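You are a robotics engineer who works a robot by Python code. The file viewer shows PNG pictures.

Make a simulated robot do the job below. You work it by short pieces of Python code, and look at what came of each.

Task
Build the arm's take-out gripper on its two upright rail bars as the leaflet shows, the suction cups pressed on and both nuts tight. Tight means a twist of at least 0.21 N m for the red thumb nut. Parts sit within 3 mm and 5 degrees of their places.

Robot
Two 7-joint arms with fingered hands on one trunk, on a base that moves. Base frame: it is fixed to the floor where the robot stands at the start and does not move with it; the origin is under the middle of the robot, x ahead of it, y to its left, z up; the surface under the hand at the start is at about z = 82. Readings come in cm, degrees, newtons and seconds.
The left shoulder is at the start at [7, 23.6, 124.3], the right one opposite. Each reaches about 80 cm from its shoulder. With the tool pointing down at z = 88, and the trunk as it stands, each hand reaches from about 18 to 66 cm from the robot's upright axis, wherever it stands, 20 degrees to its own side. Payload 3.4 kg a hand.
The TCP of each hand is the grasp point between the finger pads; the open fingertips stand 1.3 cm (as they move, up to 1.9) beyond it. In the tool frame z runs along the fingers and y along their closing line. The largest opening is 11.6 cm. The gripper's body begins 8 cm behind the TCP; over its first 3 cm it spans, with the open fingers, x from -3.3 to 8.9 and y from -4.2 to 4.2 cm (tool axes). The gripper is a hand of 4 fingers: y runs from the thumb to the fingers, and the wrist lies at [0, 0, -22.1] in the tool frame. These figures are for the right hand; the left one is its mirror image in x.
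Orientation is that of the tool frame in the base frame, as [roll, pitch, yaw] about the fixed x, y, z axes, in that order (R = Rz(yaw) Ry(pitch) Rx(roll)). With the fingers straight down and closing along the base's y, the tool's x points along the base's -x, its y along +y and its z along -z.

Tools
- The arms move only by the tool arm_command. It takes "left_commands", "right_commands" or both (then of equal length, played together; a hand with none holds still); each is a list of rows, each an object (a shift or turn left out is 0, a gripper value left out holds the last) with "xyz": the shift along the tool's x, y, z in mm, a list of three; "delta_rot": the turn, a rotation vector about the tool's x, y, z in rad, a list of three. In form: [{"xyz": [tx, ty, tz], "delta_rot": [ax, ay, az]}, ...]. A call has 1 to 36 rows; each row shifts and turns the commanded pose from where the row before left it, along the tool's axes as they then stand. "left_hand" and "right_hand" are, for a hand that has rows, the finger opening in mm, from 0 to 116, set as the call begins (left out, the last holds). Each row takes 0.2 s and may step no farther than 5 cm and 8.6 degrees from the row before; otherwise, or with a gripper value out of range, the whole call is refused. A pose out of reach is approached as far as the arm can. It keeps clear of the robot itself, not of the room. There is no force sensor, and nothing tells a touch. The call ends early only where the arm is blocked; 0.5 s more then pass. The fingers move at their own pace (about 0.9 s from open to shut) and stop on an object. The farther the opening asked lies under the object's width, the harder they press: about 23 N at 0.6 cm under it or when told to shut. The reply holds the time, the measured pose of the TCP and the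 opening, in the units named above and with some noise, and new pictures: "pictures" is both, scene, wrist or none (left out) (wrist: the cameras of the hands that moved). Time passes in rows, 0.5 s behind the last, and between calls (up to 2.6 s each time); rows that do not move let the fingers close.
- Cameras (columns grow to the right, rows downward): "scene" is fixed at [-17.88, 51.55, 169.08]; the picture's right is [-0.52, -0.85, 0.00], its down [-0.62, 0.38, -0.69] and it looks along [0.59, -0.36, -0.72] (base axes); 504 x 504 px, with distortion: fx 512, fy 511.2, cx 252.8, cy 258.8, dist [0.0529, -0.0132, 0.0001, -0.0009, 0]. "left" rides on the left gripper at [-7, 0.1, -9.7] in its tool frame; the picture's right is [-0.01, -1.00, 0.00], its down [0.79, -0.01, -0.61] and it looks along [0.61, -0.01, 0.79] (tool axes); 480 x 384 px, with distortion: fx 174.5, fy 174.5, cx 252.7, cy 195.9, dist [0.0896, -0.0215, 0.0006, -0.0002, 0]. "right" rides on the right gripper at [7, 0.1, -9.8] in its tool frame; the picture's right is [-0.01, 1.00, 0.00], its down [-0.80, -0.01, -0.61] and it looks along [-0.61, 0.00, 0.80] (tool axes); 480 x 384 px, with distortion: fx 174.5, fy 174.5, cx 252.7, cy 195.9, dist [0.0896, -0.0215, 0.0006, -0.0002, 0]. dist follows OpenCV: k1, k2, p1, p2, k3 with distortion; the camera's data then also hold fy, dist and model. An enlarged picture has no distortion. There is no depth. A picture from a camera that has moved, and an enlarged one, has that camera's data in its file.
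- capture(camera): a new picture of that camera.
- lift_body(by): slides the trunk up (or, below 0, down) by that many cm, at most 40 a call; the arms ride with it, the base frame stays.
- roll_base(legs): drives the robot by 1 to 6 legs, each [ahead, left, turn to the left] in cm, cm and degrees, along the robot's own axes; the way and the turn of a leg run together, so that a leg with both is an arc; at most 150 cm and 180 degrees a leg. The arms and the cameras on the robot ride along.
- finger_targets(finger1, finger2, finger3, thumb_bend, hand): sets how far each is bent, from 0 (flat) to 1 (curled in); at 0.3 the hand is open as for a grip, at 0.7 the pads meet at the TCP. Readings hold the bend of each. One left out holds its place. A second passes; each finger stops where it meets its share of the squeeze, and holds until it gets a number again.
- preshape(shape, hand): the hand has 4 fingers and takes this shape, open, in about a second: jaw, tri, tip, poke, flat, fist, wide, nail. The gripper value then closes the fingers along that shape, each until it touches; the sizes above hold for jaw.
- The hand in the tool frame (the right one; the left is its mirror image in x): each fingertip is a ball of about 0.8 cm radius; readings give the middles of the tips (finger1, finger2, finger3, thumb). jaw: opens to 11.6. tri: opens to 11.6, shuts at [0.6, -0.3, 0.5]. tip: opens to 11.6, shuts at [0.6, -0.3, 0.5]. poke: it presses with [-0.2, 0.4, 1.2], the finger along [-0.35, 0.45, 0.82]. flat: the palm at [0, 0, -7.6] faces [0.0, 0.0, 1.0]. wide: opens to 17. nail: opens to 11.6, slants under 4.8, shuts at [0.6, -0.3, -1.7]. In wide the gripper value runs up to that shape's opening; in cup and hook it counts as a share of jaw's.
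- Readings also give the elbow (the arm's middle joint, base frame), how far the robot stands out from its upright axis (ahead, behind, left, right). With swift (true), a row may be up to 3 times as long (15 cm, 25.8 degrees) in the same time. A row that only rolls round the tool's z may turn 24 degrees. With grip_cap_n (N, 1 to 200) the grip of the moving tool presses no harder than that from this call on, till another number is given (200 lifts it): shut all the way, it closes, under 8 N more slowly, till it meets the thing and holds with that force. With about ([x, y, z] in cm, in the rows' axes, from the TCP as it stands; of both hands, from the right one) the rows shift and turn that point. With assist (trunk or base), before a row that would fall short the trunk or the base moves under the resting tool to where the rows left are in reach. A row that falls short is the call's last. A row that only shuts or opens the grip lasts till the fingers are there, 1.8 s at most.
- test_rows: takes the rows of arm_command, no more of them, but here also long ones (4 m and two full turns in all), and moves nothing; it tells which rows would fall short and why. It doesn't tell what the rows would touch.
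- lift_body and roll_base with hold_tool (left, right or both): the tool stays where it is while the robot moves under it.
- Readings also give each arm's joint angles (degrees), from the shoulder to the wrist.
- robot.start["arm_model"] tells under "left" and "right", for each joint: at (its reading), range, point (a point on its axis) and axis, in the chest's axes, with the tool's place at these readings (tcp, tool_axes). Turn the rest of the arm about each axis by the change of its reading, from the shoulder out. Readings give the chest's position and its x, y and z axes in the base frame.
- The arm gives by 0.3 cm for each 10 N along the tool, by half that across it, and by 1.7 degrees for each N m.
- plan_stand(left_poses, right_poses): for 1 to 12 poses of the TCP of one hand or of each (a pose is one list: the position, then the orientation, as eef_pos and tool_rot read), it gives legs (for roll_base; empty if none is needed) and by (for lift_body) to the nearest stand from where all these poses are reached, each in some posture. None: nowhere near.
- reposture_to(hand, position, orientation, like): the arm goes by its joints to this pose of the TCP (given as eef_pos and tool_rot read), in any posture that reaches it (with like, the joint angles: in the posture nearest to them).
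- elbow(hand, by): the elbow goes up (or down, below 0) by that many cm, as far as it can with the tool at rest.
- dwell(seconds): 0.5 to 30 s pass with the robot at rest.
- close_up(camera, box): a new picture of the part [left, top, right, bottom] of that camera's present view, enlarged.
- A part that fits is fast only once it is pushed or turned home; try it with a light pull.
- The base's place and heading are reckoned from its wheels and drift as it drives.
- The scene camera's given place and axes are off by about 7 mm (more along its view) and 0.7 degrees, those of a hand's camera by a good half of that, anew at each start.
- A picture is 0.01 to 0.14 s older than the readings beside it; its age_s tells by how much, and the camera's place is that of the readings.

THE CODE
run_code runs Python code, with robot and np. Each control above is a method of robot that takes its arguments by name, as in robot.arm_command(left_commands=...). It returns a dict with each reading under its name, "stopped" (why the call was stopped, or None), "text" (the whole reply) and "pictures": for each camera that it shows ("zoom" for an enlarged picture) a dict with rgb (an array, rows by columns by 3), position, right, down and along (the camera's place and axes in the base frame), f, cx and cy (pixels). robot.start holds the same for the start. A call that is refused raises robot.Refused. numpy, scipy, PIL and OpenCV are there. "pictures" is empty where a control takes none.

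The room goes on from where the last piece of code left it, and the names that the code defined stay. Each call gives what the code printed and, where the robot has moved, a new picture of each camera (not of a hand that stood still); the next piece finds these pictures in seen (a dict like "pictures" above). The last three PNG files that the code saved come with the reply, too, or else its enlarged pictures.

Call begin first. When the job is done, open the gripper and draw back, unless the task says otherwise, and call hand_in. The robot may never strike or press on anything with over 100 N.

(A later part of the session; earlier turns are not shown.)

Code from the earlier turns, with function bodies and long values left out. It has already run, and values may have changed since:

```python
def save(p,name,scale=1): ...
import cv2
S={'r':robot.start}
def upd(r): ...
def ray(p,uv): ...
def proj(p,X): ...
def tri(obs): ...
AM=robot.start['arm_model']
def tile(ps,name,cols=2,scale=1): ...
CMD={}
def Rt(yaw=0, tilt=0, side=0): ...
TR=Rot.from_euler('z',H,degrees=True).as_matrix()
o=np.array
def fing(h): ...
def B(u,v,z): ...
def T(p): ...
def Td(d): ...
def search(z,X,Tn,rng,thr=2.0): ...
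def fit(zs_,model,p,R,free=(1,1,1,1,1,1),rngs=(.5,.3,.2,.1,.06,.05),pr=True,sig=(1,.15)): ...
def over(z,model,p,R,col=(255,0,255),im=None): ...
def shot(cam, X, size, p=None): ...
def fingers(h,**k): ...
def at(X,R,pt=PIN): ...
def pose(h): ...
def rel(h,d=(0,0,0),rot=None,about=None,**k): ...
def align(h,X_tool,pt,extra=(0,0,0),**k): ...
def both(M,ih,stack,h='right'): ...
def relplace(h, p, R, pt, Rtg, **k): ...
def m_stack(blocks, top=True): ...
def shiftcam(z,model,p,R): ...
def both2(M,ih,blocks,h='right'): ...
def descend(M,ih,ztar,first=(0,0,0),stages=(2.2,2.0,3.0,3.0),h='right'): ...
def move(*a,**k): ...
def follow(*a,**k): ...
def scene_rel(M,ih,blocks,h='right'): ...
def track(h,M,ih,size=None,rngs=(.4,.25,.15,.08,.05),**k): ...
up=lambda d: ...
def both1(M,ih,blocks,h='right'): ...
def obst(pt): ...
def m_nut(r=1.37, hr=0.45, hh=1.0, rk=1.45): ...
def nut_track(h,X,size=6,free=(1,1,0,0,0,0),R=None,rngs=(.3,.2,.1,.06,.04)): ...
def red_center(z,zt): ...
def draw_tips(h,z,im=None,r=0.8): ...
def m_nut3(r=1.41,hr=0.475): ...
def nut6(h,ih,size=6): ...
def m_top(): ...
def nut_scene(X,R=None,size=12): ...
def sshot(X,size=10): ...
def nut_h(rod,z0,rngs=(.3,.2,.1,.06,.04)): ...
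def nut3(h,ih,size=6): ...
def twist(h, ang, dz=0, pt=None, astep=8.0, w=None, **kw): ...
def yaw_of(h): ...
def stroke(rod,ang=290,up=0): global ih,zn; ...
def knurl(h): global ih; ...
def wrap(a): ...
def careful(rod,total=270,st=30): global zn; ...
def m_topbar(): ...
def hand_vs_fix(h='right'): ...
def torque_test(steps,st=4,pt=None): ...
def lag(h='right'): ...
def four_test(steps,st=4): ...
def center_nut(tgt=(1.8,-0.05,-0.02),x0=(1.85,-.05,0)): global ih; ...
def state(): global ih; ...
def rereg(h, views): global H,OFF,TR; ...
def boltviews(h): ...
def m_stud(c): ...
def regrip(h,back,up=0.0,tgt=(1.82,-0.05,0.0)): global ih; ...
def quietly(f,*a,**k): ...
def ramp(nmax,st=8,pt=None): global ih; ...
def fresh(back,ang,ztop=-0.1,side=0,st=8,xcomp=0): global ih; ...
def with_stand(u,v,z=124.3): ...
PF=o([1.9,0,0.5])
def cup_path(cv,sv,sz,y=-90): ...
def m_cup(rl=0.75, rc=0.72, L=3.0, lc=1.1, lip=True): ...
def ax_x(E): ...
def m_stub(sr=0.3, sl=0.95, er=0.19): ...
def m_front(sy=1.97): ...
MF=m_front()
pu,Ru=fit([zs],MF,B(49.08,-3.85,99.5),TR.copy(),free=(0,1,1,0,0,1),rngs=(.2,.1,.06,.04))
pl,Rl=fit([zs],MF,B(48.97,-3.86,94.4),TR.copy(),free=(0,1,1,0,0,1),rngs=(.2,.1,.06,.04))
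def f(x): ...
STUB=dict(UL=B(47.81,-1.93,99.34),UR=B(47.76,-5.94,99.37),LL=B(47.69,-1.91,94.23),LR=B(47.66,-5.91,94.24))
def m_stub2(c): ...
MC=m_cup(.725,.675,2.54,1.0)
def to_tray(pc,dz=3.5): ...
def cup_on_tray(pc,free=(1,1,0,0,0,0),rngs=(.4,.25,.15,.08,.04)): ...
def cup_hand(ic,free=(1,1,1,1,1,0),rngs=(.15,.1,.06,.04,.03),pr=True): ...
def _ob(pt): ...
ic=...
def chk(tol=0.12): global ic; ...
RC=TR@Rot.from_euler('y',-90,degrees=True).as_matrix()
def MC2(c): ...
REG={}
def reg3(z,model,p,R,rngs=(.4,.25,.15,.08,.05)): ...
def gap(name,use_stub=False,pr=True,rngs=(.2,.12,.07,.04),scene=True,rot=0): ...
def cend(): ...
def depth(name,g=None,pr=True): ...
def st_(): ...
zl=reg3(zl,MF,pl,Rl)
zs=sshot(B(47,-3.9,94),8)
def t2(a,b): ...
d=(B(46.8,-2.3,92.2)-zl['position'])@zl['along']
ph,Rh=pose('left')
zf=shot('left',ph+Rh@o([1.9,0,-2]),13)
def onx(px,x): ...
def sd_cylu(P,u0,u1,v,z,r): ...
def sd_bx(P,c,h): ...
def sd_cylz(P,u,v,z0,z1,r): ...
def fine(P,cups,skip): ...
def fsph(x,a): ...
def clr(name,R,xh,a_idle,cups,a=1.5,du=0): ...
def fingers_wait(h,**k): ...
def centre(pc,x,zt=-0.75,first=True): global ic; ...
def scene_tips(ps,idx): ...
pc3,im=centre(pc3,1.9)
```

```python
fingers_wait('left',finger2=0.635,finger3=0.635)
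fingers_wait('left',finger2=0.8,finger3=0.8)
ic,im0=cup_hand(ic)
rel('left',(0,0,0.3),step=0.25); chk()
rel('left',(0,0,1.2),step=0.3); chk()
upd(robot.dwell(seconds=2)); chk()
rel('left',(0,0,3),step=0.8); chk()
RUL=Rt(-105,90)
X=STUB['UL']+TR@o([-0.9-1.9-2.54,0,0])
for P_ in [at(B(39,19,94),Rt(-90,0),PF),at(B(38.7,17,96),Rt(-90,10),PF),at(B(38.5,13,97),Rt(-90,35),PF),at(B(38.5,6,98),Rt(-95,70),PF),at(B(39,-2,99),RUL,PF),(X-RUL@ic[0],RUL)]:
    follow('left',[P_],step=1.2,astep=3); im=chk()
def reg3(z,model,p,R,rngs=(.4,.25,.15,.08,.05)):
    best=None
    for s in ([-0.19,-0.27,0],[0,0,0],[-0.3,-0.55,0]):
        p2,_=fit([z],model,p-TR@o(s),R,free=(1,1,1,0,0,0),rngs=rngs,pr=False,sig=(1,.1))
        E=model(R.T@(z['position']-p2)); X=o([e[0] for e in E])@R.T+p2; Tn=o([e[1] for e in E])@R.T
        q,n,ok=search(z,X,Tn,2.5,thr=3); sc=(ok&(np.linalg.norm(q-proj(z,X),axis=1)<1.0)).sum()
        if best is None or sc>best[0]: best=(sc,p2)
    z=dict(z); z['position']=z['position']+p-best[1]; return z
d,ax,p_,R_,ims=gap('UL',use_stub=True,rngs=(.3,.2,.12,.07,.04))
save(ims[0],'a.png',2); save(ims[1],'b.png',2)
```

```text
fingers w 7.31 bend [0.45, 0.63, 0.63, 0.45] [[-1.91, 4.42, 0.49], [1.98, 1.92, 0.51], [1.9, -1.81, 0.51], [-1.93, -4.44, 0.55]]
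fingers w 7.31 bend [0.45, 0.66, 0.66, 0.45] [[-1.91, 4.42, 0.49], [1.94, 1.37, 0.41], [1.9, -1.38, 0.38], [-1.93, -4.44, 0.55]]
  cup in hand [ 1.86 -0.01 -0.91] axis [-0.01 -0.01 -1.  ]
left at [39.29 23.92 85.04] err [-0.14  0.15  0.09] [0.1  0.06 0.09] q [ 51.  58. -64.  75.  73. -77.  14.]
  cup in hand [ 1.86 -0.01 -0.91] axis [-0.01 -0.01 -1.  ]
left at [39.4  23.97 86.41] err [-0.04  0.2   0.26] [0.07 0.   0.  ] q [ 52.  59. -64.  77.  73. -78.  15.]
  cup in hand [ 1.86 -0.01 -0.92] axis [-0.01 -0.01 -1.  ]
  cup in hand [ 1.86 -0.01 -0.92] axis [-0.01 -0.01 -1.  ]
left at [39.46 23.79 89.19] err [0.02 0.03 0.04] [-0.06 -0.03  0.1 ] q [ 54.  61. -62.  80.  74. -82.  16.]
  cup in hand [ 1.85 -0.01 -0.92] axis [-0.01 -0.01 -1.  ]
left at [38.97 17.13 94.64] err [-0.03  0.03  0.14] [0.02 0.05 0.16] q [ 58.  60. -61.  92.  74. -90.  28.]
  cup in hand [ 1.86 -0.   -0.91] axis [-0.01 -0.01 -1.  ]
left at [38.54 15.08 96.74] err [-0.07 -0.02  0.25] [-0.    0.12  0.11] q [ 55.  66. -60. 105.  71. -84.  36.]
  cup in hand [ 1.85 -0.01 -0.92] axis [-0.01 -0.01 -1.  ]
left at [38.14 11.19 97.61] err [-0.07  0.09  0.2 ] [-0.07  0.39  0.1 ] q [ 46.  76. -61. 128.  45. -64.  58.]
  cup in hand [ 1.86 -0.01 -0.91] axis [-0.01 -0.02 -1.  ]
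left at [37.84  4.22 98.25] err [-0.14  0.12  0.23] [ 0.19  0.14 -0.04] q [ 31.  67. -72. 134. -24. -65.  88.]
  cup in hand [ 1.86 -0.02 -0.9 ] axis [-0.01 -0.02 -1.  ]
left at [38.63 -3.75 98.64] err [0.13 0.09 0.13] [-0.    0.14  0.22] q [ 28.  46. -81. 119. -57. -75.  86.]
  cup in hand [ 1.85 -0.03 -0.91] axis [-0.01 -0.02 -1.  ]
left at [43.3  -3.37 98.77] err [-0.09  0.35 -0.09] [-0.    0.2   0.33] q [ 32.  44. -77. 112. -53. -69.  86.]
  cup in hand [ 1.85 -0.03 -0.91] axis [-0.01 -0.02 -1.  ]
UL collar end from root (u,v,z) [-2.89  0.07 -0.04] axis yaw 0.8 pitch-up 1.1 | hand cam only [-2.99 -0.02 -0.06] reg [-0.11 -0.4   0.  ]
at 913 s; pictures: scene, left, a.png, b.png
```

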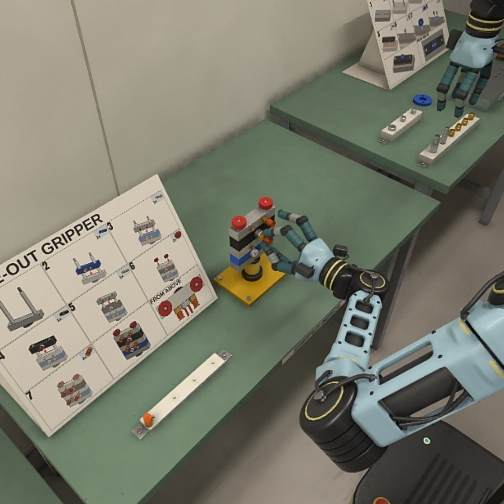

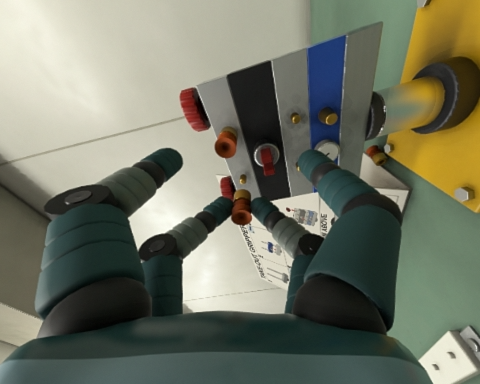

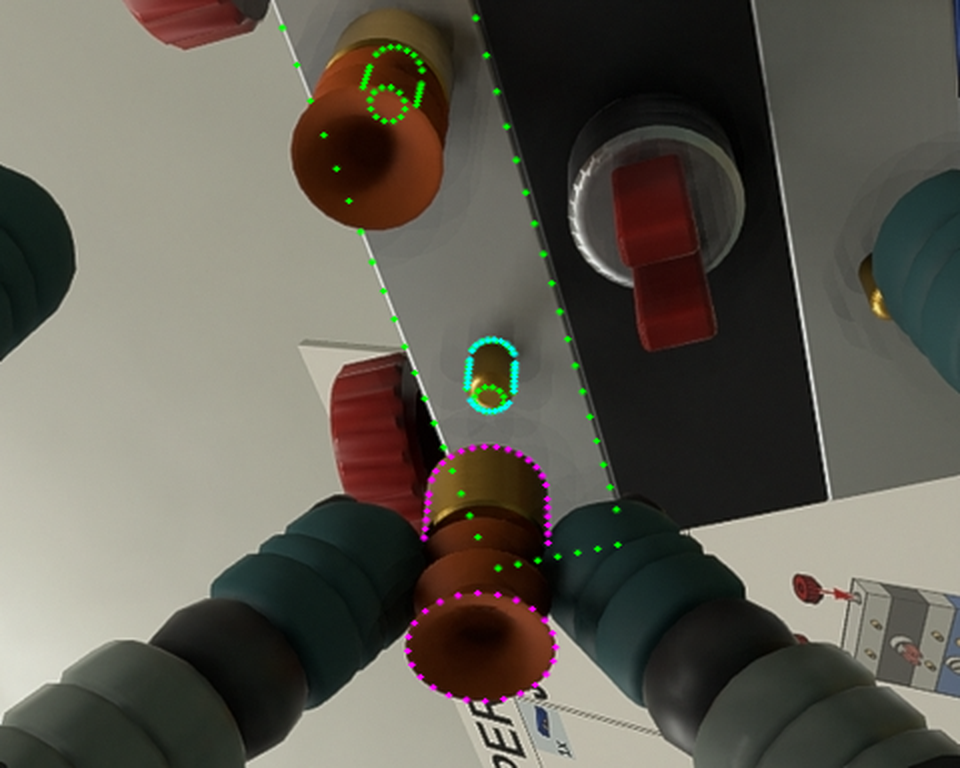

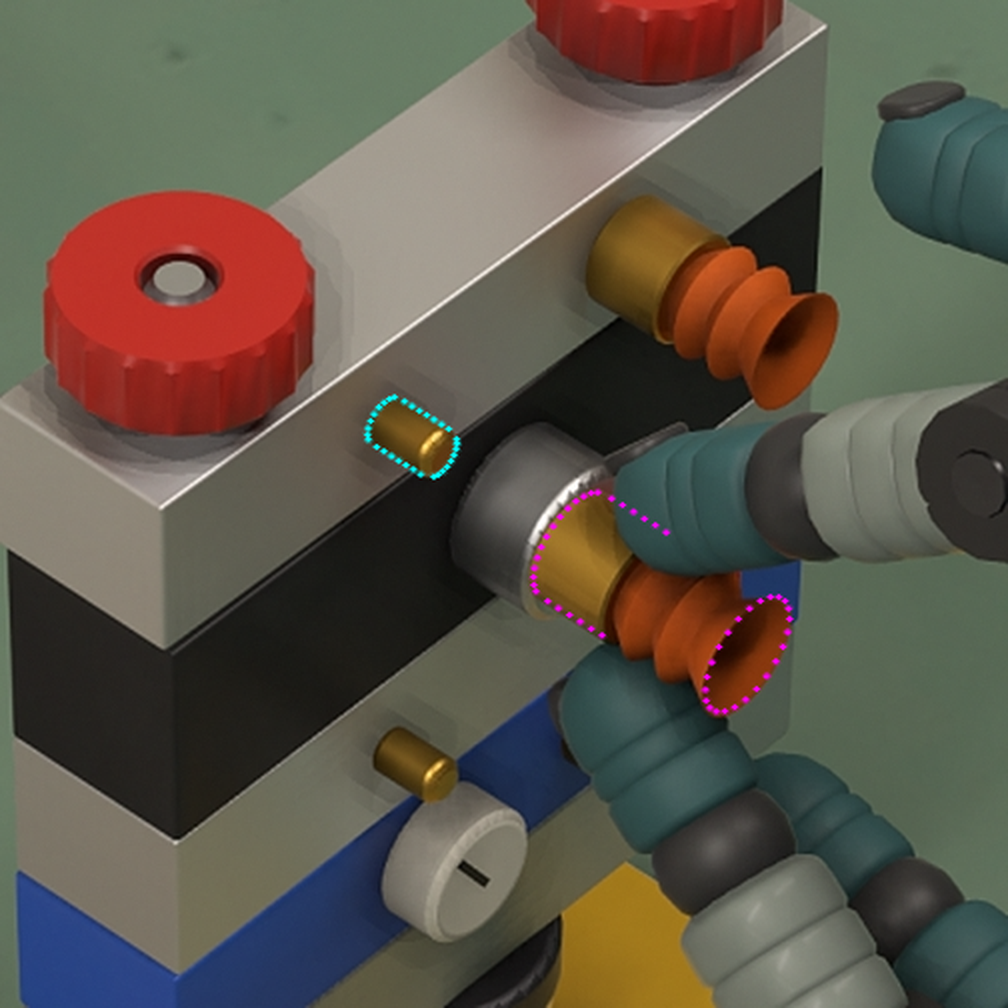

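```python
MF0=MF
def mk_MF(pb,Rb,circles):
    def g(c):
        E=list(MF0(c))
        for (u,v,z,r) in circles:
            for a in np.linspace(0,6.283,20,endpoint=False):
                X=B(u,v+r*np.cos(a),z+r*np.sin(a)); t=TR@o([0,-np.sin(a),np.cos(a)]); E.append((Rb.T@(X-pb),Rb.T@t))
        return E
    return g
MF=mk_MF(pu,Ru,[(46.6,-3.93,96.82,1.04),(45.14,-5.92,99.37,0.725)])
d,ax,p_,R_,ims=gap('UL',use_stub=True)
def square(name,d,ax,u):
    yaw0=-0.8 if name[0]=='U' else -0.4
    rel('left',(u-d[0],-d[1],-d[2]),rot=(0,np.degrees(ax[2]),yaw0-np.degrees(ax[1])),about=cend(),step=0.4)
square('UL',d,ax,-2.0); d,ax,p_,R_,ims=gap('UL')
for u in (-1.5,-1.15):
    rel('left',(u-d[0],-0.8*d[1],-0.8*d[2]),step=0.25); d,ax,p_,R_,ims=gap('UL')
save(ims[0],'a.png',2); save(ims[1],'b.png',2)
```

```text
UL collar end from root (u,v,z) [-2.89  0.08 -0.04] axis yaw 0.8 pitch-up 1.1 | hand cam only [-3.   -0.02 -0.06] reg [-0.11 -0.4  -0.  ]
left at [44.31 -3.74 99.03] err [0.09 0.01 0.1 ] [ 0.12 -0.25  0.27] q [ 33.  44. -76. 112. -51. -66.  86.]
UL collar end from root (u,v,z) [-1.98 -0.14  0.09] axis yaw -0.9 pitch-up 0.4 | hand cam only [-2.14 -0.26  0.05] reg [-0.31 -0.22 -0.13]
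left at [44.68 -3.61 98.98] err [-0.03  0.03  0.12] [ 0.02 -0.24  0.12] q [ 34.  44. -76. 111. -51. -66.  86.]
UL collar end from root (u,v,z) [-1.45 -0.07  0.1 ] axis yaw -1.0 pitch-up 0.4 | hand cam only [-1.56 -0.15  0.07] reg [-0.11 -0.24 -0.05]
left at [44.97 -3.48 98.84] err [-0.04  0.11  0.06] [ 0.07 -0.13  0.16] q [ 34.  44. -76. 111. -51. -65.  86.]
UL collar end from root (u,v,z) [-1.51 -0.13 -0.11] axis yaw -1.0 pitch-up 0.3 | hand cam only [-1.52 -0.13 -0.11] reg [-0.36 -0.35 -0.09]
at 915 s; pictures: scene, left, a.png, b.png
```

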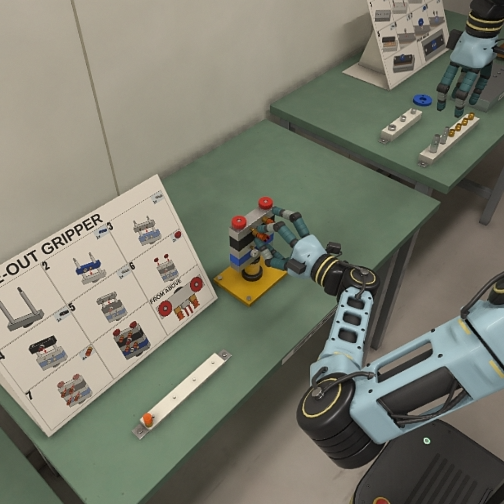

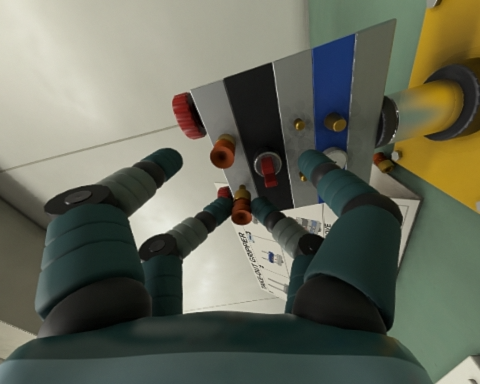

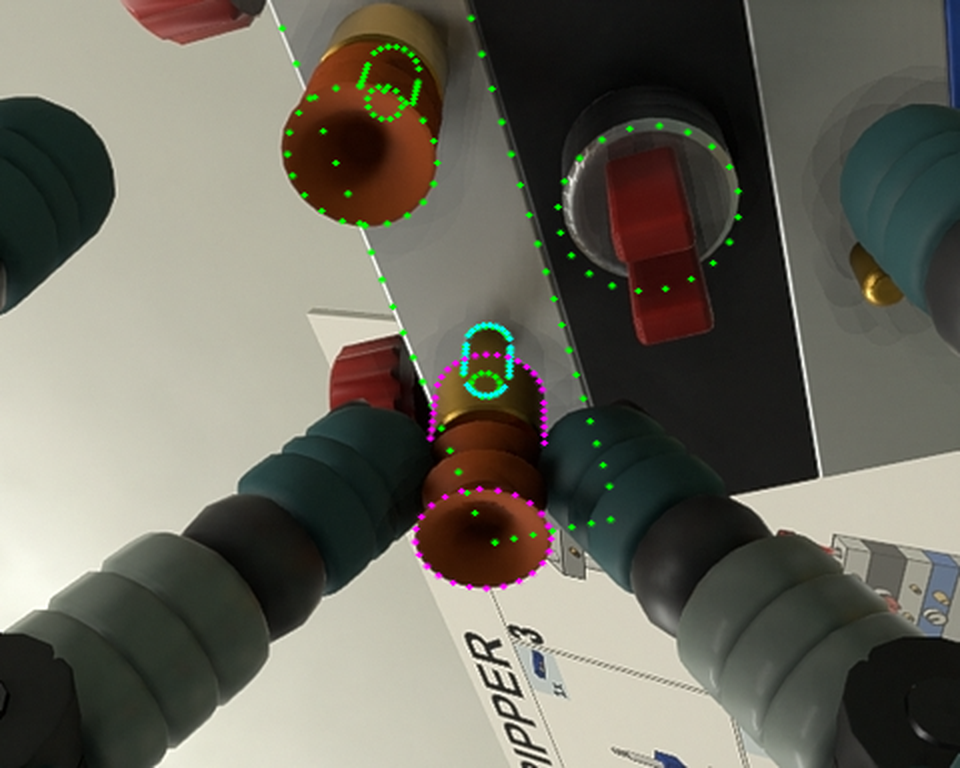

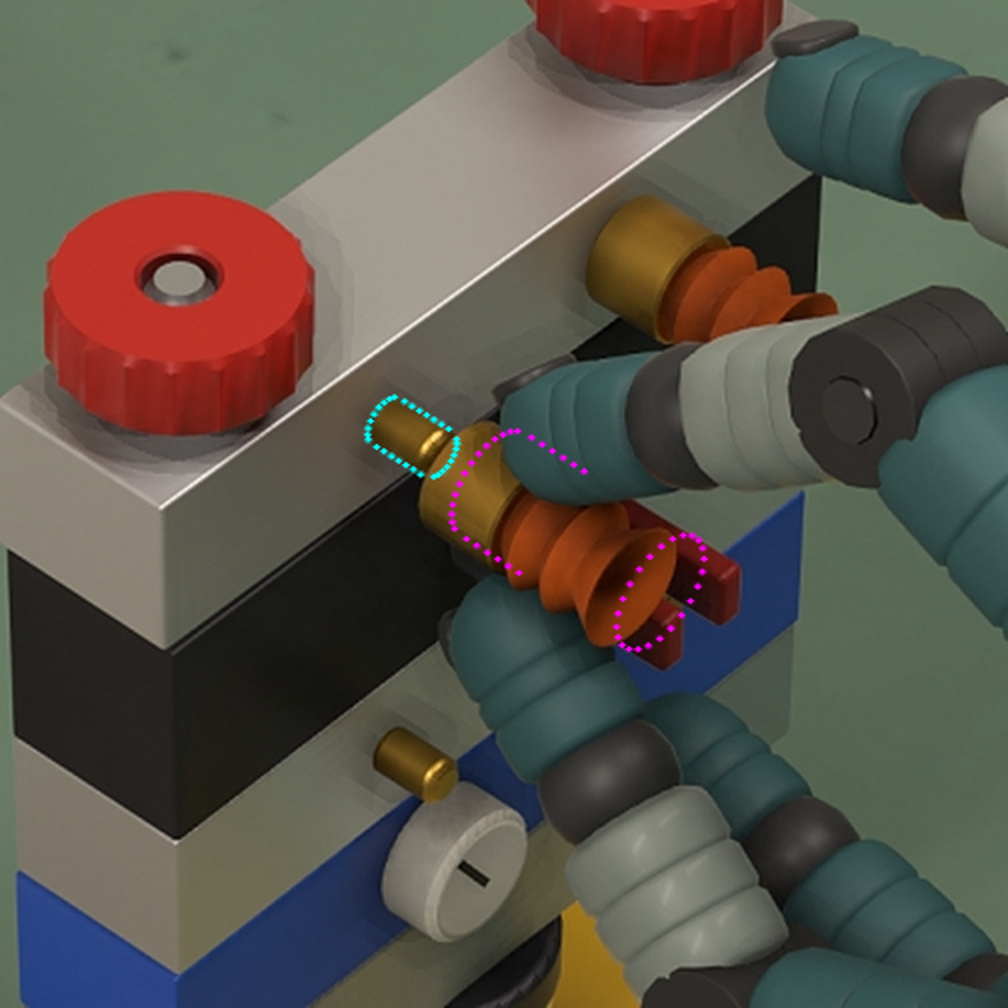

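```python
def score(z,model,p,R,thr=4,tol=1.3):
    E=model(R.T@(z['position']-p)); X=o([e[0] for e in E])@R.T+p; Tn=o([e[1] for e in E])@R.T
    q,n,ok=search(z,X,Tn,2.5,thr=thr); return int((ok&(np.linalg.norm(q-proj(z,X),axis=1)<tol)).sum())
def gap(name,use_stub=False,pr=True,rngs=(.12,.08,.05,.04),scene=True,rot=0):
    st=STUB[name]; pb,Rb=(pu,Ru) if name[0]=='U' else (pl,Rl)
    ph,Rh=pose('left'); p=ph+Rh@ic[0];R=Rh@ic[1]
    zl=shot('left',st+TR@o([-1.2,0,0]),12); zl0=zl
    if use_stub:
        zl=reg3(zl,MF,pb,Rb); zl=quietly(shiftcam,zl,m_stub2,st,TR)
        REG[name]=fit([zl],MF,pb,Rb,free=(1,1,1,0,0,0),rngs=(.15,.1,.06,.04),pr=False,sig=(1,.1))[0]
    else: zl=reg3(zl,MF,REG[name],Rb)
    p=p+zl['position']-zl0['position']; p_left=p.copy()
    zs=sshot(st+TR@o([-1.8,0,0]),7.5); v=p-zl['position']; v/=np.linalg.norm(v); best=None
    for s in ((0,.15,-.15,.3,-.3,.45,-.45,.6) if scene else (0,)):
        p1,R1=fit([zl,zs] if scene else [zl],MC2,p+s*v,R,free=(1,1,1,0,rot,rot),rngs=rngs,pr=False); sc=score(zs,MC2,p1,R1)
        if best is None or sc>best[0]: best=(sc,p1,R1)
    sc,p,R=best
    e=p-R[:,2]*2.54; d=Td(e-st); ax=-Td(R[:,2])
    if pr: print(name,'collar end',d.round(2),'inl',sc,'yaw %.1f up %.1f'%(np.degrees(ax[1]),np.degrees(ax[2])),'| hand only',Td(p_left-Rh@ic[1][:,2]*2.54-st).round(2),'reg',Td(zl['position']-zl0['position']).round(2))
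    a=over(zl,MC2,p,R,im=over(zl,m_stub2,st,TR,col=(0,255,255),im=over(zl,MF,REG[name],Rb,col=(0,255,0)))); b=over(zs,MC2,p,R,im=over(zs,m_stub2,st,TR,col=(0,255,255)))
    return d,ax,p,R,(a,b)
MF=mk_MF(pu,Ru,[(45.14,-5.92,99.37,0.725)])
for k in range(2): d,ax,p_,R_,ims=gap('UL')
save(ims[0],'a.png',2); save(ims[1],'b.png',2)
```

```text
UL collar end [-1.22  0.05 -0.05] inl 25 yaw -1.0 up 0.3 | hand only [-1.34 -0.04 -0.09] reg [-0.17 -0.26 -0.06]
UL collar end [-1.22  0.05 -0.05] inl 27 yaw -1.0 up 0.3 | hand only [-1.34 -0.04 -0.09] reg [-0.17 -0.26 -0.07]
at 915 s; pictures: a.png, b.png
```

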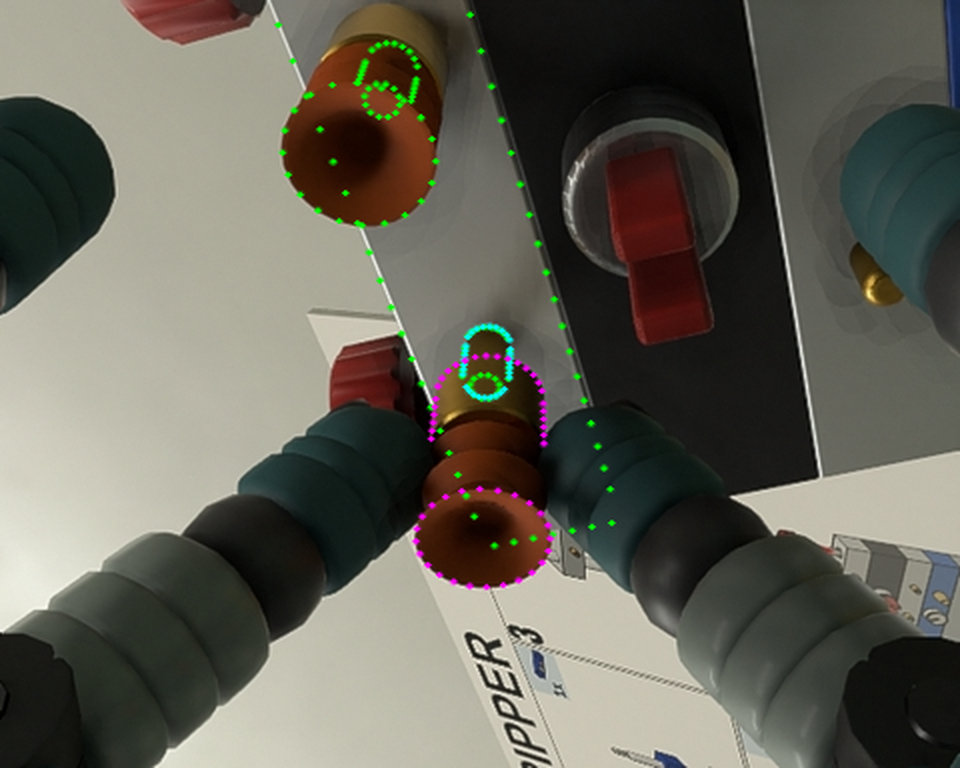

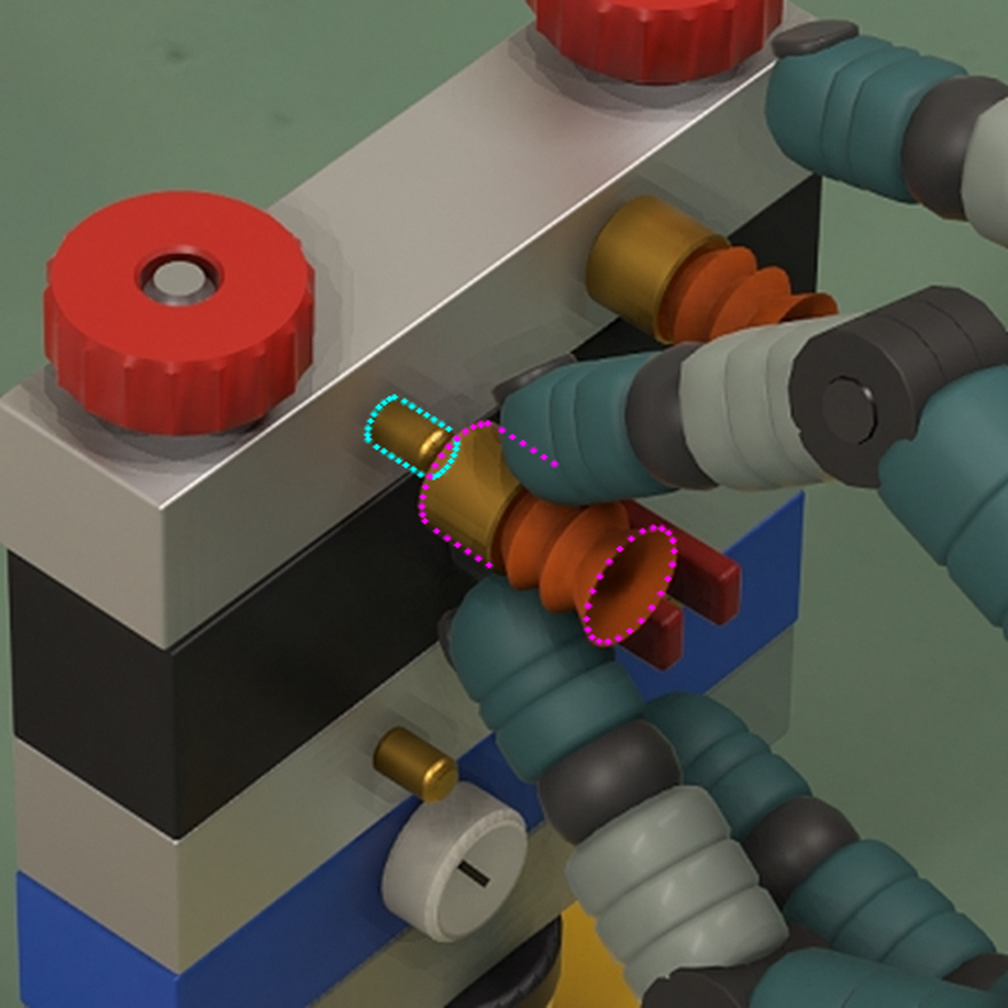

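```python
rel('left',(0.2,-0.03,0.04),step=0.1); d,ax,p_,R_,ims=gap('UL')
out=[]
for k in range(6):
    rel('left',(0.2,0,0),step=0.1); chk(0.3); d,im=depth('UL'); out.append(im)
    if d[0]>-0.09 : break
tile(out[-4:],'a.png',2)
```

```text
left at [45.23 -3.44 99.03] err [0.02 0.18 0.21] [ 0.04 -0.06  0.23] q [ 34.  43. -76. 110. -50. -65.  86.]
UL collar end [-0.95  0.03  0.06] inl 31 yaw -0.9 up 0.3 | hand only [-1.09 -0.09  0.03] reg [-0.18 -0.35 -0.14]
left at [45.66 -3.45 98.96] err [0.25 0.16 0.14] [ 0.05 -0.19  0.22] q [ 34.  43. -76. 110. -50. -64.  86.]
  cup in hand [ 1.87 -0.   -0.9 ] axis [-0.01  0.01 -1.  ]
UL scene: collar end [-0.53 -0.03  0.  ] inliers 32
left at [45.69 -3.6  98.91] err [0.08 0.02 0.09] [-0.   -0.15  0.18] q [ 34.  43. -76. 109. -50. -64.  86.]
  cup in hand [ 1.85 -0.03 -0.91] axis [-0.01 -0.01 -1.  ]
UL scene: collar end [-0.47 -0.01  0.  ] inliers 29
left at [45.72 -3.42 99.01] err [-0.09  0.2   0.19] [ 0.09 -0.11  0.12] q [ 34.  43. -75. 109. -50. -64.  86.]
  cup in hand [ 1.77 -0.03 -1.  ] axis [-0.01 -0.01 -1.  ]
UL scene: collar end [-0.31  0.    0.  ] inliers 27
left at [46.07 -3.5  99.02] err [0.06 0.11 0.2 ] [ 0.14 -0.2   0.21] q [ 34.  43. -75. 109. -50. -64.  86.]
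  cup in hand [ 1.71 -0.04 -1.08] axis [-0.01 -0.01 -1.  ]
UL scene: collar end [-0.11  0.03  0.  ] inliers 28
left at [46.09 -3.49 99.06] err [-0.12  0.12  0.24] [ 0.06 -0.19  0.21] q [ 35.  43. -75. 109. -50. -64.  86.]
  cup in hand [ 1.75 -0.03 -1.06] axis [-0.   -0.01 -1.  ]
UL scene: collar end [-0.    0.01  0.  ] inliers 29
at 920 s; pictures: scene, left, a.png
```

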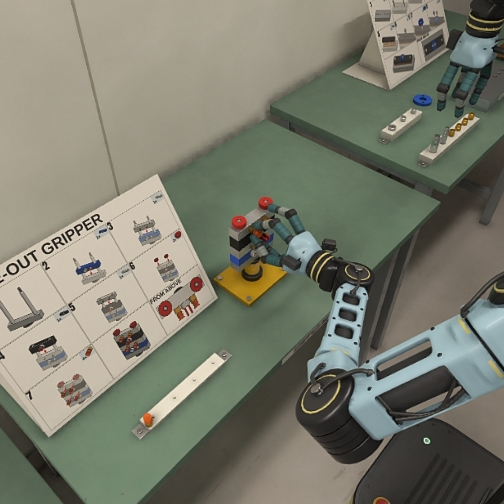

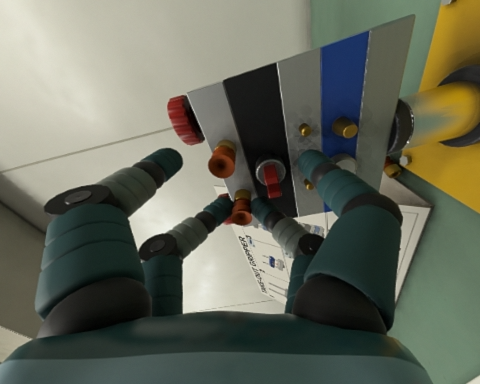

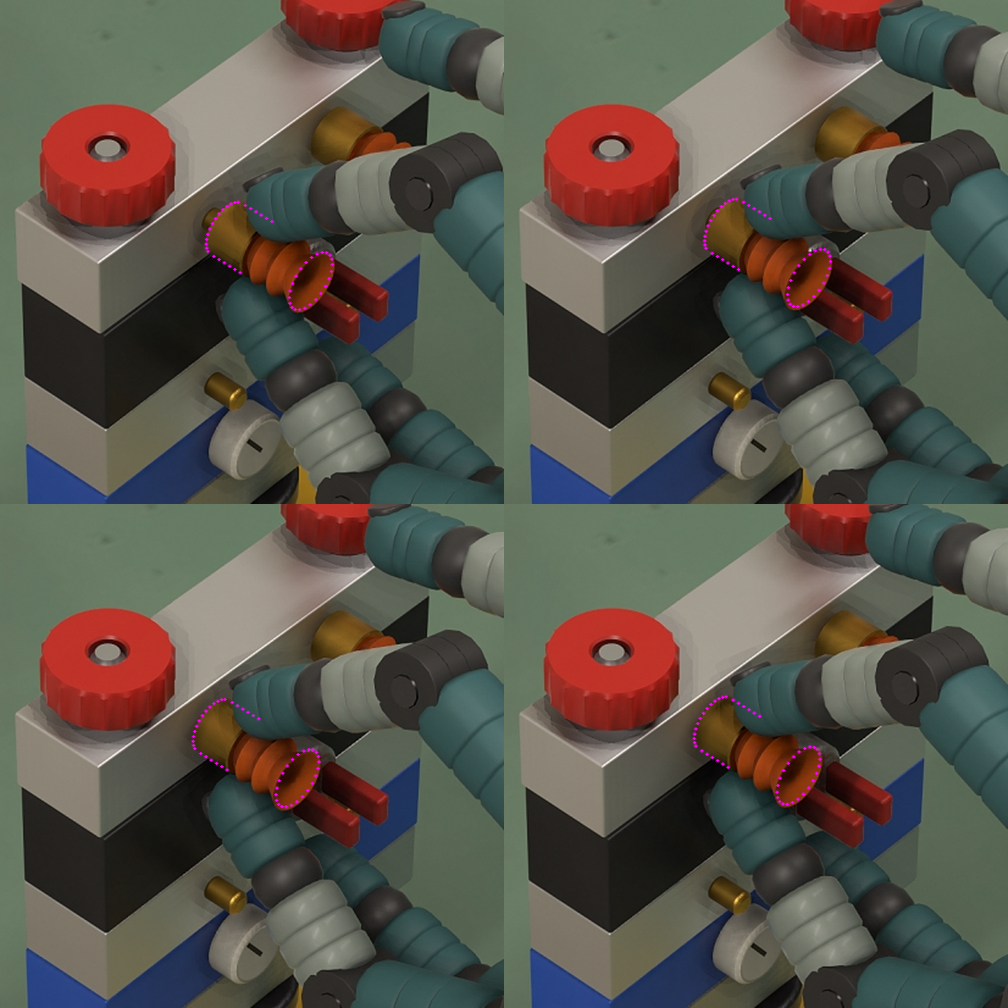

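```python
out=[]
for du in (0.2,-0.4,-0.25,-0.15):
    rel('left',(du,0,0),step=0.1); ic,_=cup_hand(ic); d,im=depth('UL',g=-0.03)
out.append(im)
rel('left',(0.2,0,0),step=0.1)
fingers_wait('left',finger2=0.625,finger3=0.625)
pseat=CMD['left']
rel('left',(-3.2,0,0),step=0.6); d,im=depth('UL',g=-0.03); out.append(im)
tile(out,'a.png',2)
print(T(pseat[0]))
```

```text
left at [46.27 -3.67 98.91] err [-0.14 -0.05  0.09] [ 0.15 -0.12  0.2 ] q [ 36.  42. -77. 108. -49. -64.  87.]
  cup in hand [ 1.79 -0.02 -1.15] axis [-0.   -0.01 -1.  ]
UL scene: collar end [-0.03 -0.01  0.  ] inliers 32
left at [46.08 -3.62 98.91] err [ 0.07 -0.01  0.09] [ 0.02 -0.15  0.15] q [ 36.  43. -77. 108. -50. -64.  87.]
  cup in hand [ 1.78 -0.02 -1.11] axis [-0.01 -0.01 -1.  ]
UL scene: collar end [-0.16  0.06  0.  ] inliers 26
left at [45.87 -3.64 98.85] err [ 0.11 -0.02  0.03] [ 0.11 -0.09  0.08] q [ 35.  43. -77. 109. -50. -65.  87.]
  cup in hand [ 2.01 -0.02 -0.89] axis [-0.01 -0.02 -1.  ]
UL scene: collar end [ 0.04 -0.12  0.  ] inliers 15
left at [45.89 -3.63 98.88] err [ 0.28 -0.01  0.06] [ 0.11 -0.1   0.09] q [ 36.  43. -77. 109. -50. -65.  87.]
  cup in hand [ 1.95 -0.03 -0.97] axis [-0.01 -0.02 -1.  ]
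UL scene: collar end [-0.1  0.   0. ] inliers 17
left at [45.95 -3.56 99.04] err [0.14 0.06 0.22] [ 0.17 -0.19  0.24] q [ 36.  43. -77. 109. -50. -64.  87.]
fingers w 7.31 bend [0.45, 0.62, 0.62, 0.45] [[-1.91, 4.42, 0.49], [1.85, 1.85, 0.42], [1.87, -1.84, 0.42], [-1.93, -4.44, 0.55]]
left at [42.76 -3.61 99.01] err [0.15 0.01 0.19] [ 0.2  -0.08  0.16] q [ 32.  45. -77. 115. -52. -68.  86.]
UL scene: collar end [ 0.1  -0.02  0.  ] inliers 26
[45.81 -3.62 98.82]
at 928 s; pictures: scene, left, a.png
```

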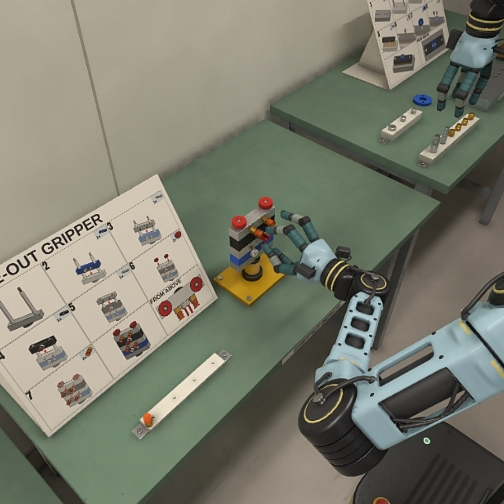

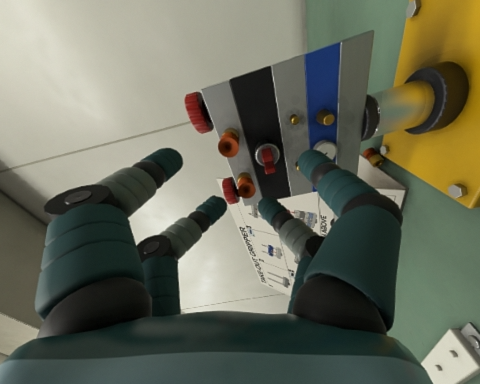

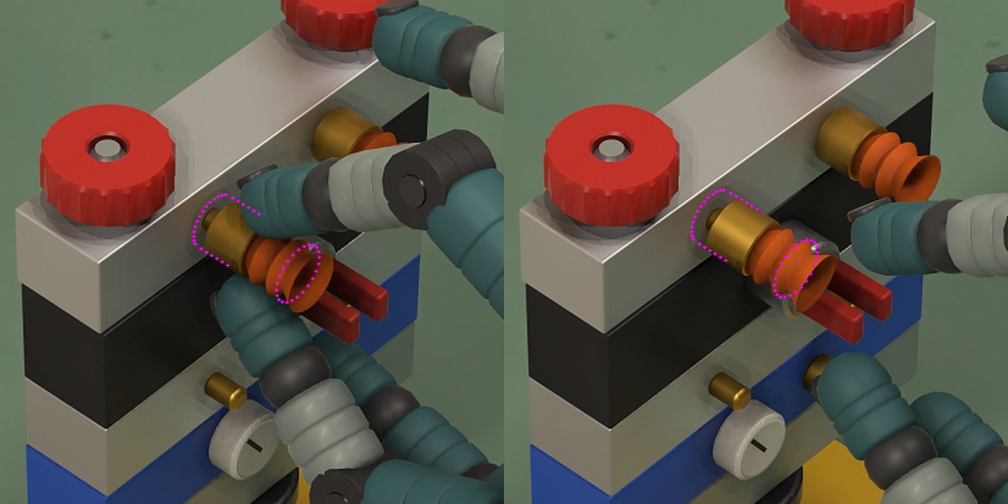

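```python
def cup_free(name,gs=(0,-.2,-.4,-.6)):
    st=STUB[name]; pb,Rb=(pu,Ru) if name[0]=='U' else (pl,Rl)
    zl0=shot('left',st+TR@o([-1.2,0,0]),12); zl=reg3(zl0,MF,REG[name],Rb); zs=sshot(st+TR@o([-1.3,0,0]),7.5); best=None
    for g0 in gs:
      for dz in (0,-0.2):
        p,R=fit([zl,zs],MC2,st+TR@o([g0-2.54,0,dz]),RC,free=(1,1,1,0,1,1),rngs=(.2,.12,.08,.05,.04),pr=False); sc=score(zs,MC2,p,R)+score(zl,MC2,p,R)
        if best is None or sc>best[0]: best=(sc,p,R)
    sc,p,R=best; ax=-Td(R[:,2]); ph,Rh=pose('left'); sh=zl['position']-zl0['position']
    print(name,'collar',Td(p-R[:,2]*2.54-st).round(2),'lip',Td(p-st).round(2),'yaw %.1f up %.1f'%(np.degrees(ax[1]),np.degrees(ax[2])),'inl',sc)
    return p,R,Rh.T@(p-sh-ph),(over(zl,MC2,p,R),over(zs,MC2,p,R))
fingers_wait('left',finger2=0.7,finger3=0.7)
p_,R_,lt,ims=cup_free('UL'); print('lip in tool',lt)
save(ims[0],'a.png',2); save(ims[1],'b.png',2)
```

```text
fingers w 7.31 bend [0.45, 0.7, 0.7, 0.45] [[-1.91, 4.42, 0.49], [1.93, 0.81, 0.48], [1.84, -0.83, 0.5], [-1.93, -4.44, 0.55]]
UL collar [-0.43  0.2   0.01] lip [-2.94 -0.03 -0.32] yaw 5.0 up 7.4 inl 61
lip in tool [ 1.95 -0.29  2.55]
at 930 s; pictures: scene, a.png, b.png
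```

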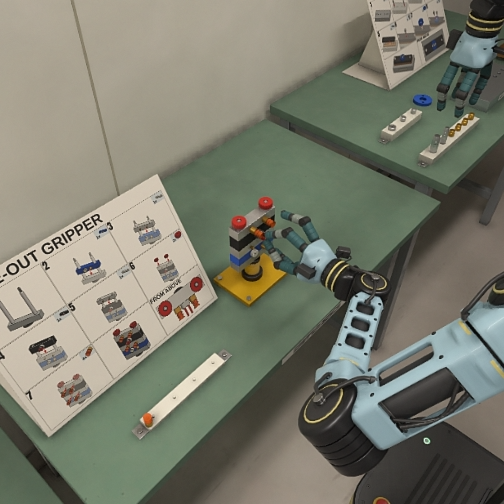

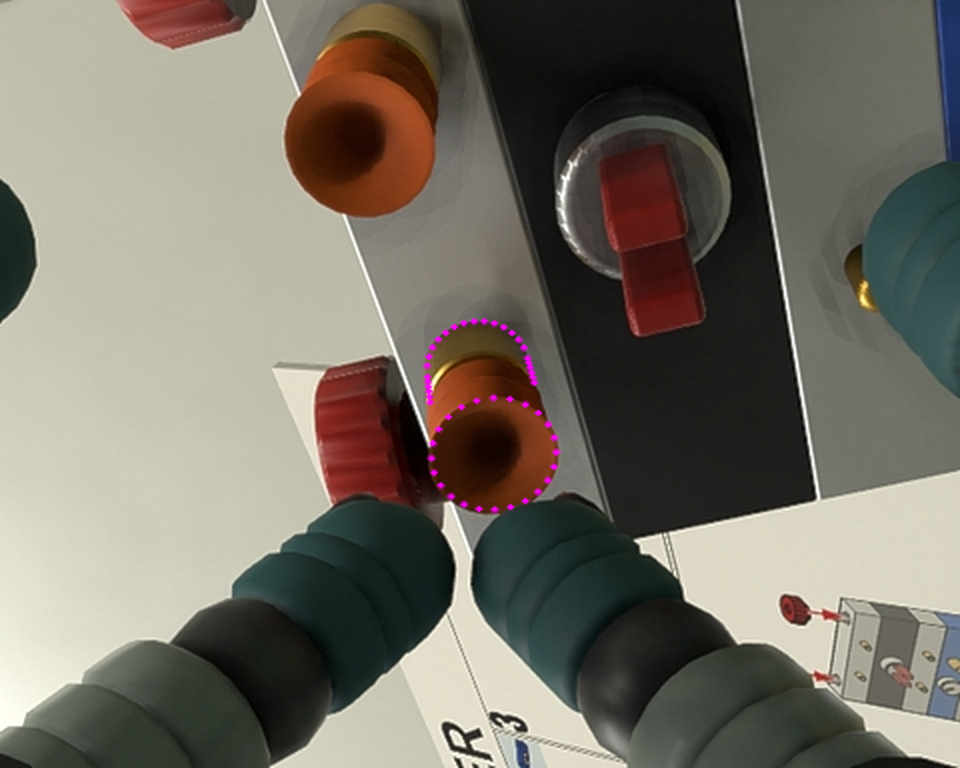

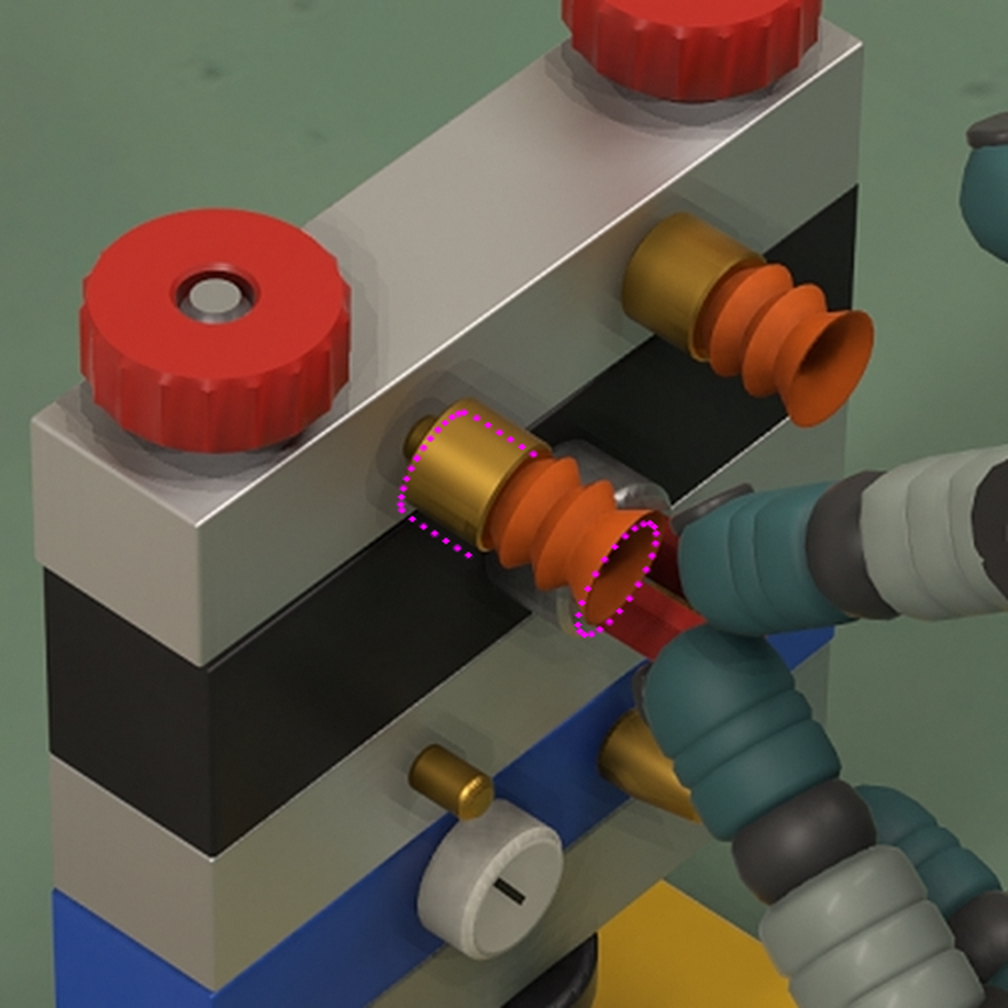

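```python
align('left',lt+o([-0.04,0,0]),(1.9,-0.82,1.3+0.3),step=0.4)
out=[]
rel('left',(0.3,0,0),step=0.1); d,im=depth('UL'); out.append(im)
rel('left',(0.25,0.03,0.15),step=0.1); d,im=depth('UL'); out.append(im)
rel('left',(0.25,0.03,0.15),step=0.1); d,im=depth('UL'); out.append(im)
rel('left',(0.25,0,0),step=0.1); d,im=depth('UL'); out.append(im)
tile(out,'a.png',2)
```

```text
left at [43.73 -3.68 99.65] err [0.16 0.09 0.32] [ 0.15 -0.02  0.17] q [ 33.  44. -76. 114. -50. -67.  85.]
left at [43.95 -3.88 99.42] err [ 0.09 -0.11  0.1 ] [ 0.15 -0.04  0.13] q [ 33.  44. -76. 113. -50. -67.  85.]
UL scene: collar end [-0.1   0.02  0.  ] inliers 23
left at [43.93 -3.72 99.61] err [-0.18  0.02  0.14] [0.09 0.   0.26] q [ 34.  44. -76. 113. -50. -67.  85.]
UL scene: collar end [-0.05  0.02  0.  ] inliers 25
left at [44.   -3.82 99.55] err [-0.36 -0.11 -0.08] [0.11 0.18 0.38] q [ 34.  44. -76. 113. -50. -66.  84.]
UL scene: collar end [-0.04  0.02  0.  ] inliers 30
left at [44.05 -3.79 99.51] err [-0.56 -0.08 -0.11] [-0.02  0.22  0.5 ] q [ 34.  44. -76. 113. -50. -66.  85.]
UL scene: collar end [-0.04  0.01  0.  ] inliers 30
at 935 s; pictures: scene, left, a.png
```

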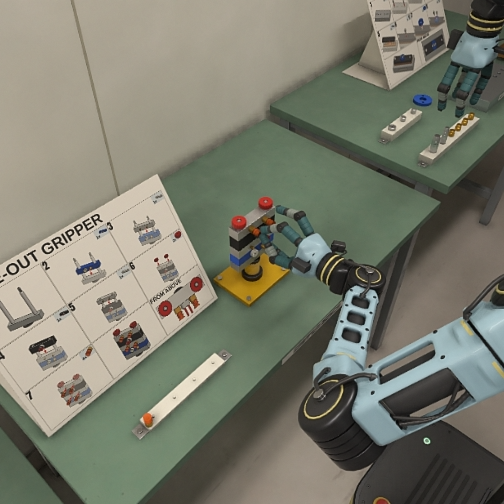

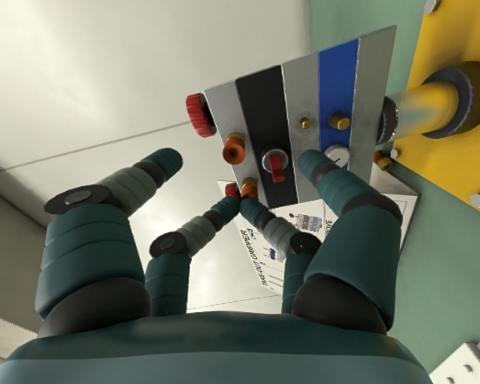

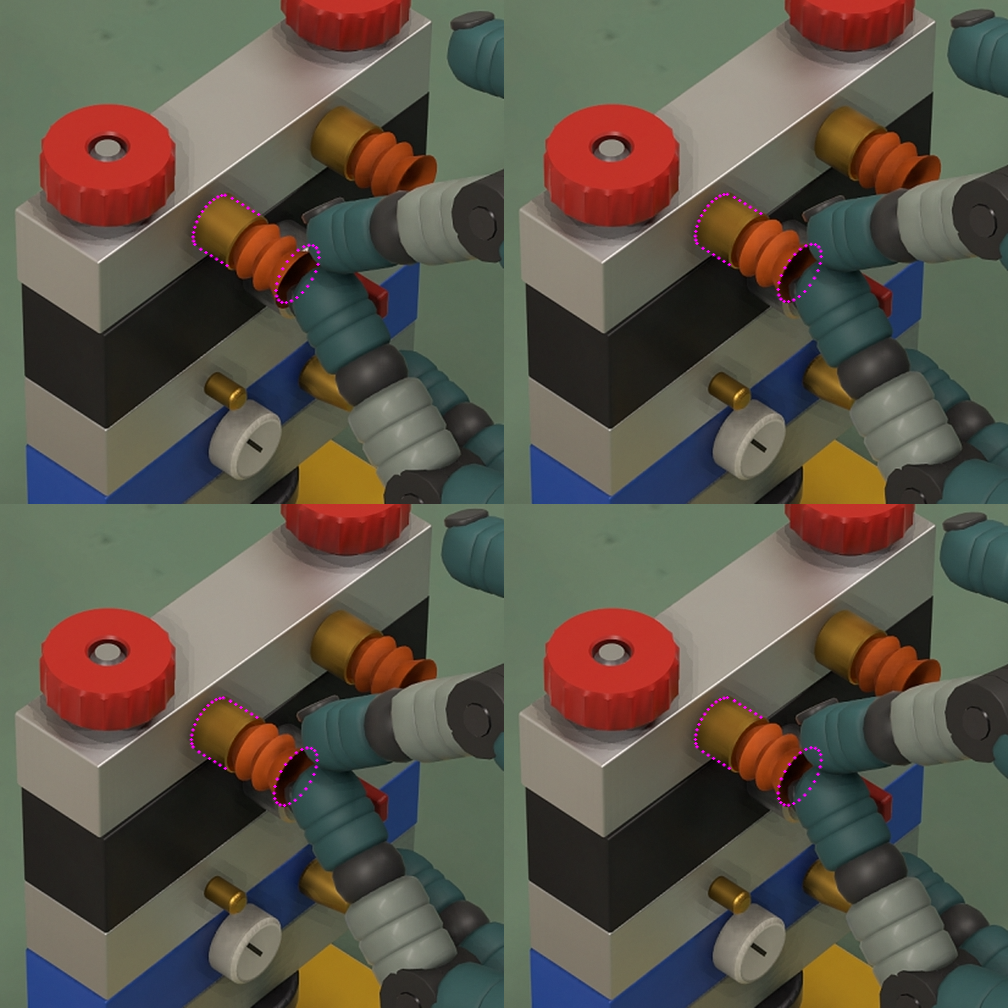

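```python
upd(robot.dwell(seconds=1))
rel('left',(-1.0,0,0),step=0.2); rel('left',(-0.8,0,0),step=0.4)
fingers_wait('left',finger2=0.615,finger3=0.615)
move('left',pseat[0]+TR@o([-3,0,0]),pseat[1],step=0.5)
p_,R_,lt,ims=cup_free('UL',gs=(-0.05,-0.3)); print(lt)
align('left',lt,(1.9,0,-0.7),step=0.5)
ic=(o([1.9,0,-0.7]),CMD['left'][1].T@R_); ic,_=cup_hand(ic,rngs=(.3,.2,.1,.06,.04))
align('left',ic[0],(1.88,0,-0.7),step=0.5); ic=(o([1.88,0,-0.7]),ic[1]); ic,_=cup_hand(ic,rngs=(.2,.1,.06,.04))
fingers_wait('left',finger2=0.8,finger3=0.8); ic,_=cup_hand(ic)
out=[]
for du in (0,-0.2,-0.2,-0.15):
    rel('left',(du,0,0),step=0.1); ic,_=cup_hand(ic); d,im=depth('UL'); out.append(im)
tile(out,'a.png',2)
```

```text
left at [43.67 -3.75 99.72] err [ 0.06 -0.04  0.1 ] [ 0.17 -0.06  0.19] q [ 33.  45. -76. 114. -50. -67.  84.]
left at [42.92 -3.76 99.71] err [ 0.11 -0.05  0.09] [ 0.2  -0.03  0.13] q [ 33.  46. -78. 116. -50. -68.  85.]
fingers w 7.31 bend [0.45, 0.61, 0.61, 0.45] [[-1.91, 4.42, 0.49], [1.79, 2.15, 0.56], [1.86, -2.11, 0.47], [-1.93, -4.44, 0.55]]
left at [42.8  -3.56 98.88] err [-0.01  0.06  0.06] [ 0.18 -0.05  0.19] q [ 33.  45. -78. 114. -52. -68.  86.]
UL collar [-0.08 -0.04 -0.01] lip [-2.62  0.01 -0.  ] yaw -1.1 up -0.2 inl 75
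[2.19 0.05 2.56]
left at [46.12 -3.42 98.82] err [ 0.05  0.02 -0.06] [ 0.12 -0.04  0.13] q [ 35.  43. -76. 109. -49. -64.  86.]
  cup in hand [ 1.84 -0.05 -0.84] axis [-0.01 -0.01 -1.  ]
left at [45.95 -3.37 98.83] err [0.02 0.1  0.  ] [ 0.13 -0.07  0.19] q [ 35.  43. -76. 109. -50. -64.  86.]
  cup in hand [ 1.75  0.03 -0.86] axis [-0.01 -0.01 -1.  ]
fingers w 7.31 bend [0.45, 0.66, 0.67, 0.45] [[-1.91, 4.42, 0.49], [1.87, 1.37, 0.39], [1.92, -1.3, 0.27], [-1.93, -4.44, 0.55]]
  cup in hand [ 1.75  0.06 -0.89] axis [-0.01 -0.01 -1.  ]
left at [45.94 -3.37 98.81] err [ 0.01  0.09 -0.02] [ 0.15 -0.06  0.2 ] q [ 35.  43. -76. 109. -50. -64.  86.]
  cup in hand [ 1.75  0.07 -0.89] axis [-0.01 -0.01 -1.  ]
UL scene: collar end [-0.04  0.02  0.  ] inliers 30
left at [45.95 -3.52 98.79] err [ 0.21 -0.06 -0.04] [0.12 0.09 0.1 ] q [ 35.  43. -76. 109. -50. -64.  86.]
  cup in hand [ 1.78  0.04 -0.84] axis [-0.01 -0.01 -1.  ]
UL scene: collar end [-0.08  0.03  0.  ] inliers 29
left at [45.62 -3.45 98.92] err [0.09 0.02 0.09] [ 0.1  -0.01  0.12] q [ 35.  43. -76. 110. -50. -64.  86.]
  cup in hand [ 1.76  0.02 -0.63] axis [-0.01 -0.01 -1.  ]
UL scene: collar end [-0.07  0.02  0.  ] inliers 32
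left at [45.69 -3.51 98.89] err [ 0.3  -0.04  0.06] [ 0.04 -0.06  0.04] q [ 35.  43. -76. 110. -50. -64.  86.]
  cup in hand [ 1.74 -0.   -0.55] axis [-0.01 -0.01 -1.  ]
UL scene: collar end [-0.07  0.03  0.  ] inliers 32
at 950 s; pictures: scene, left, a.png
```

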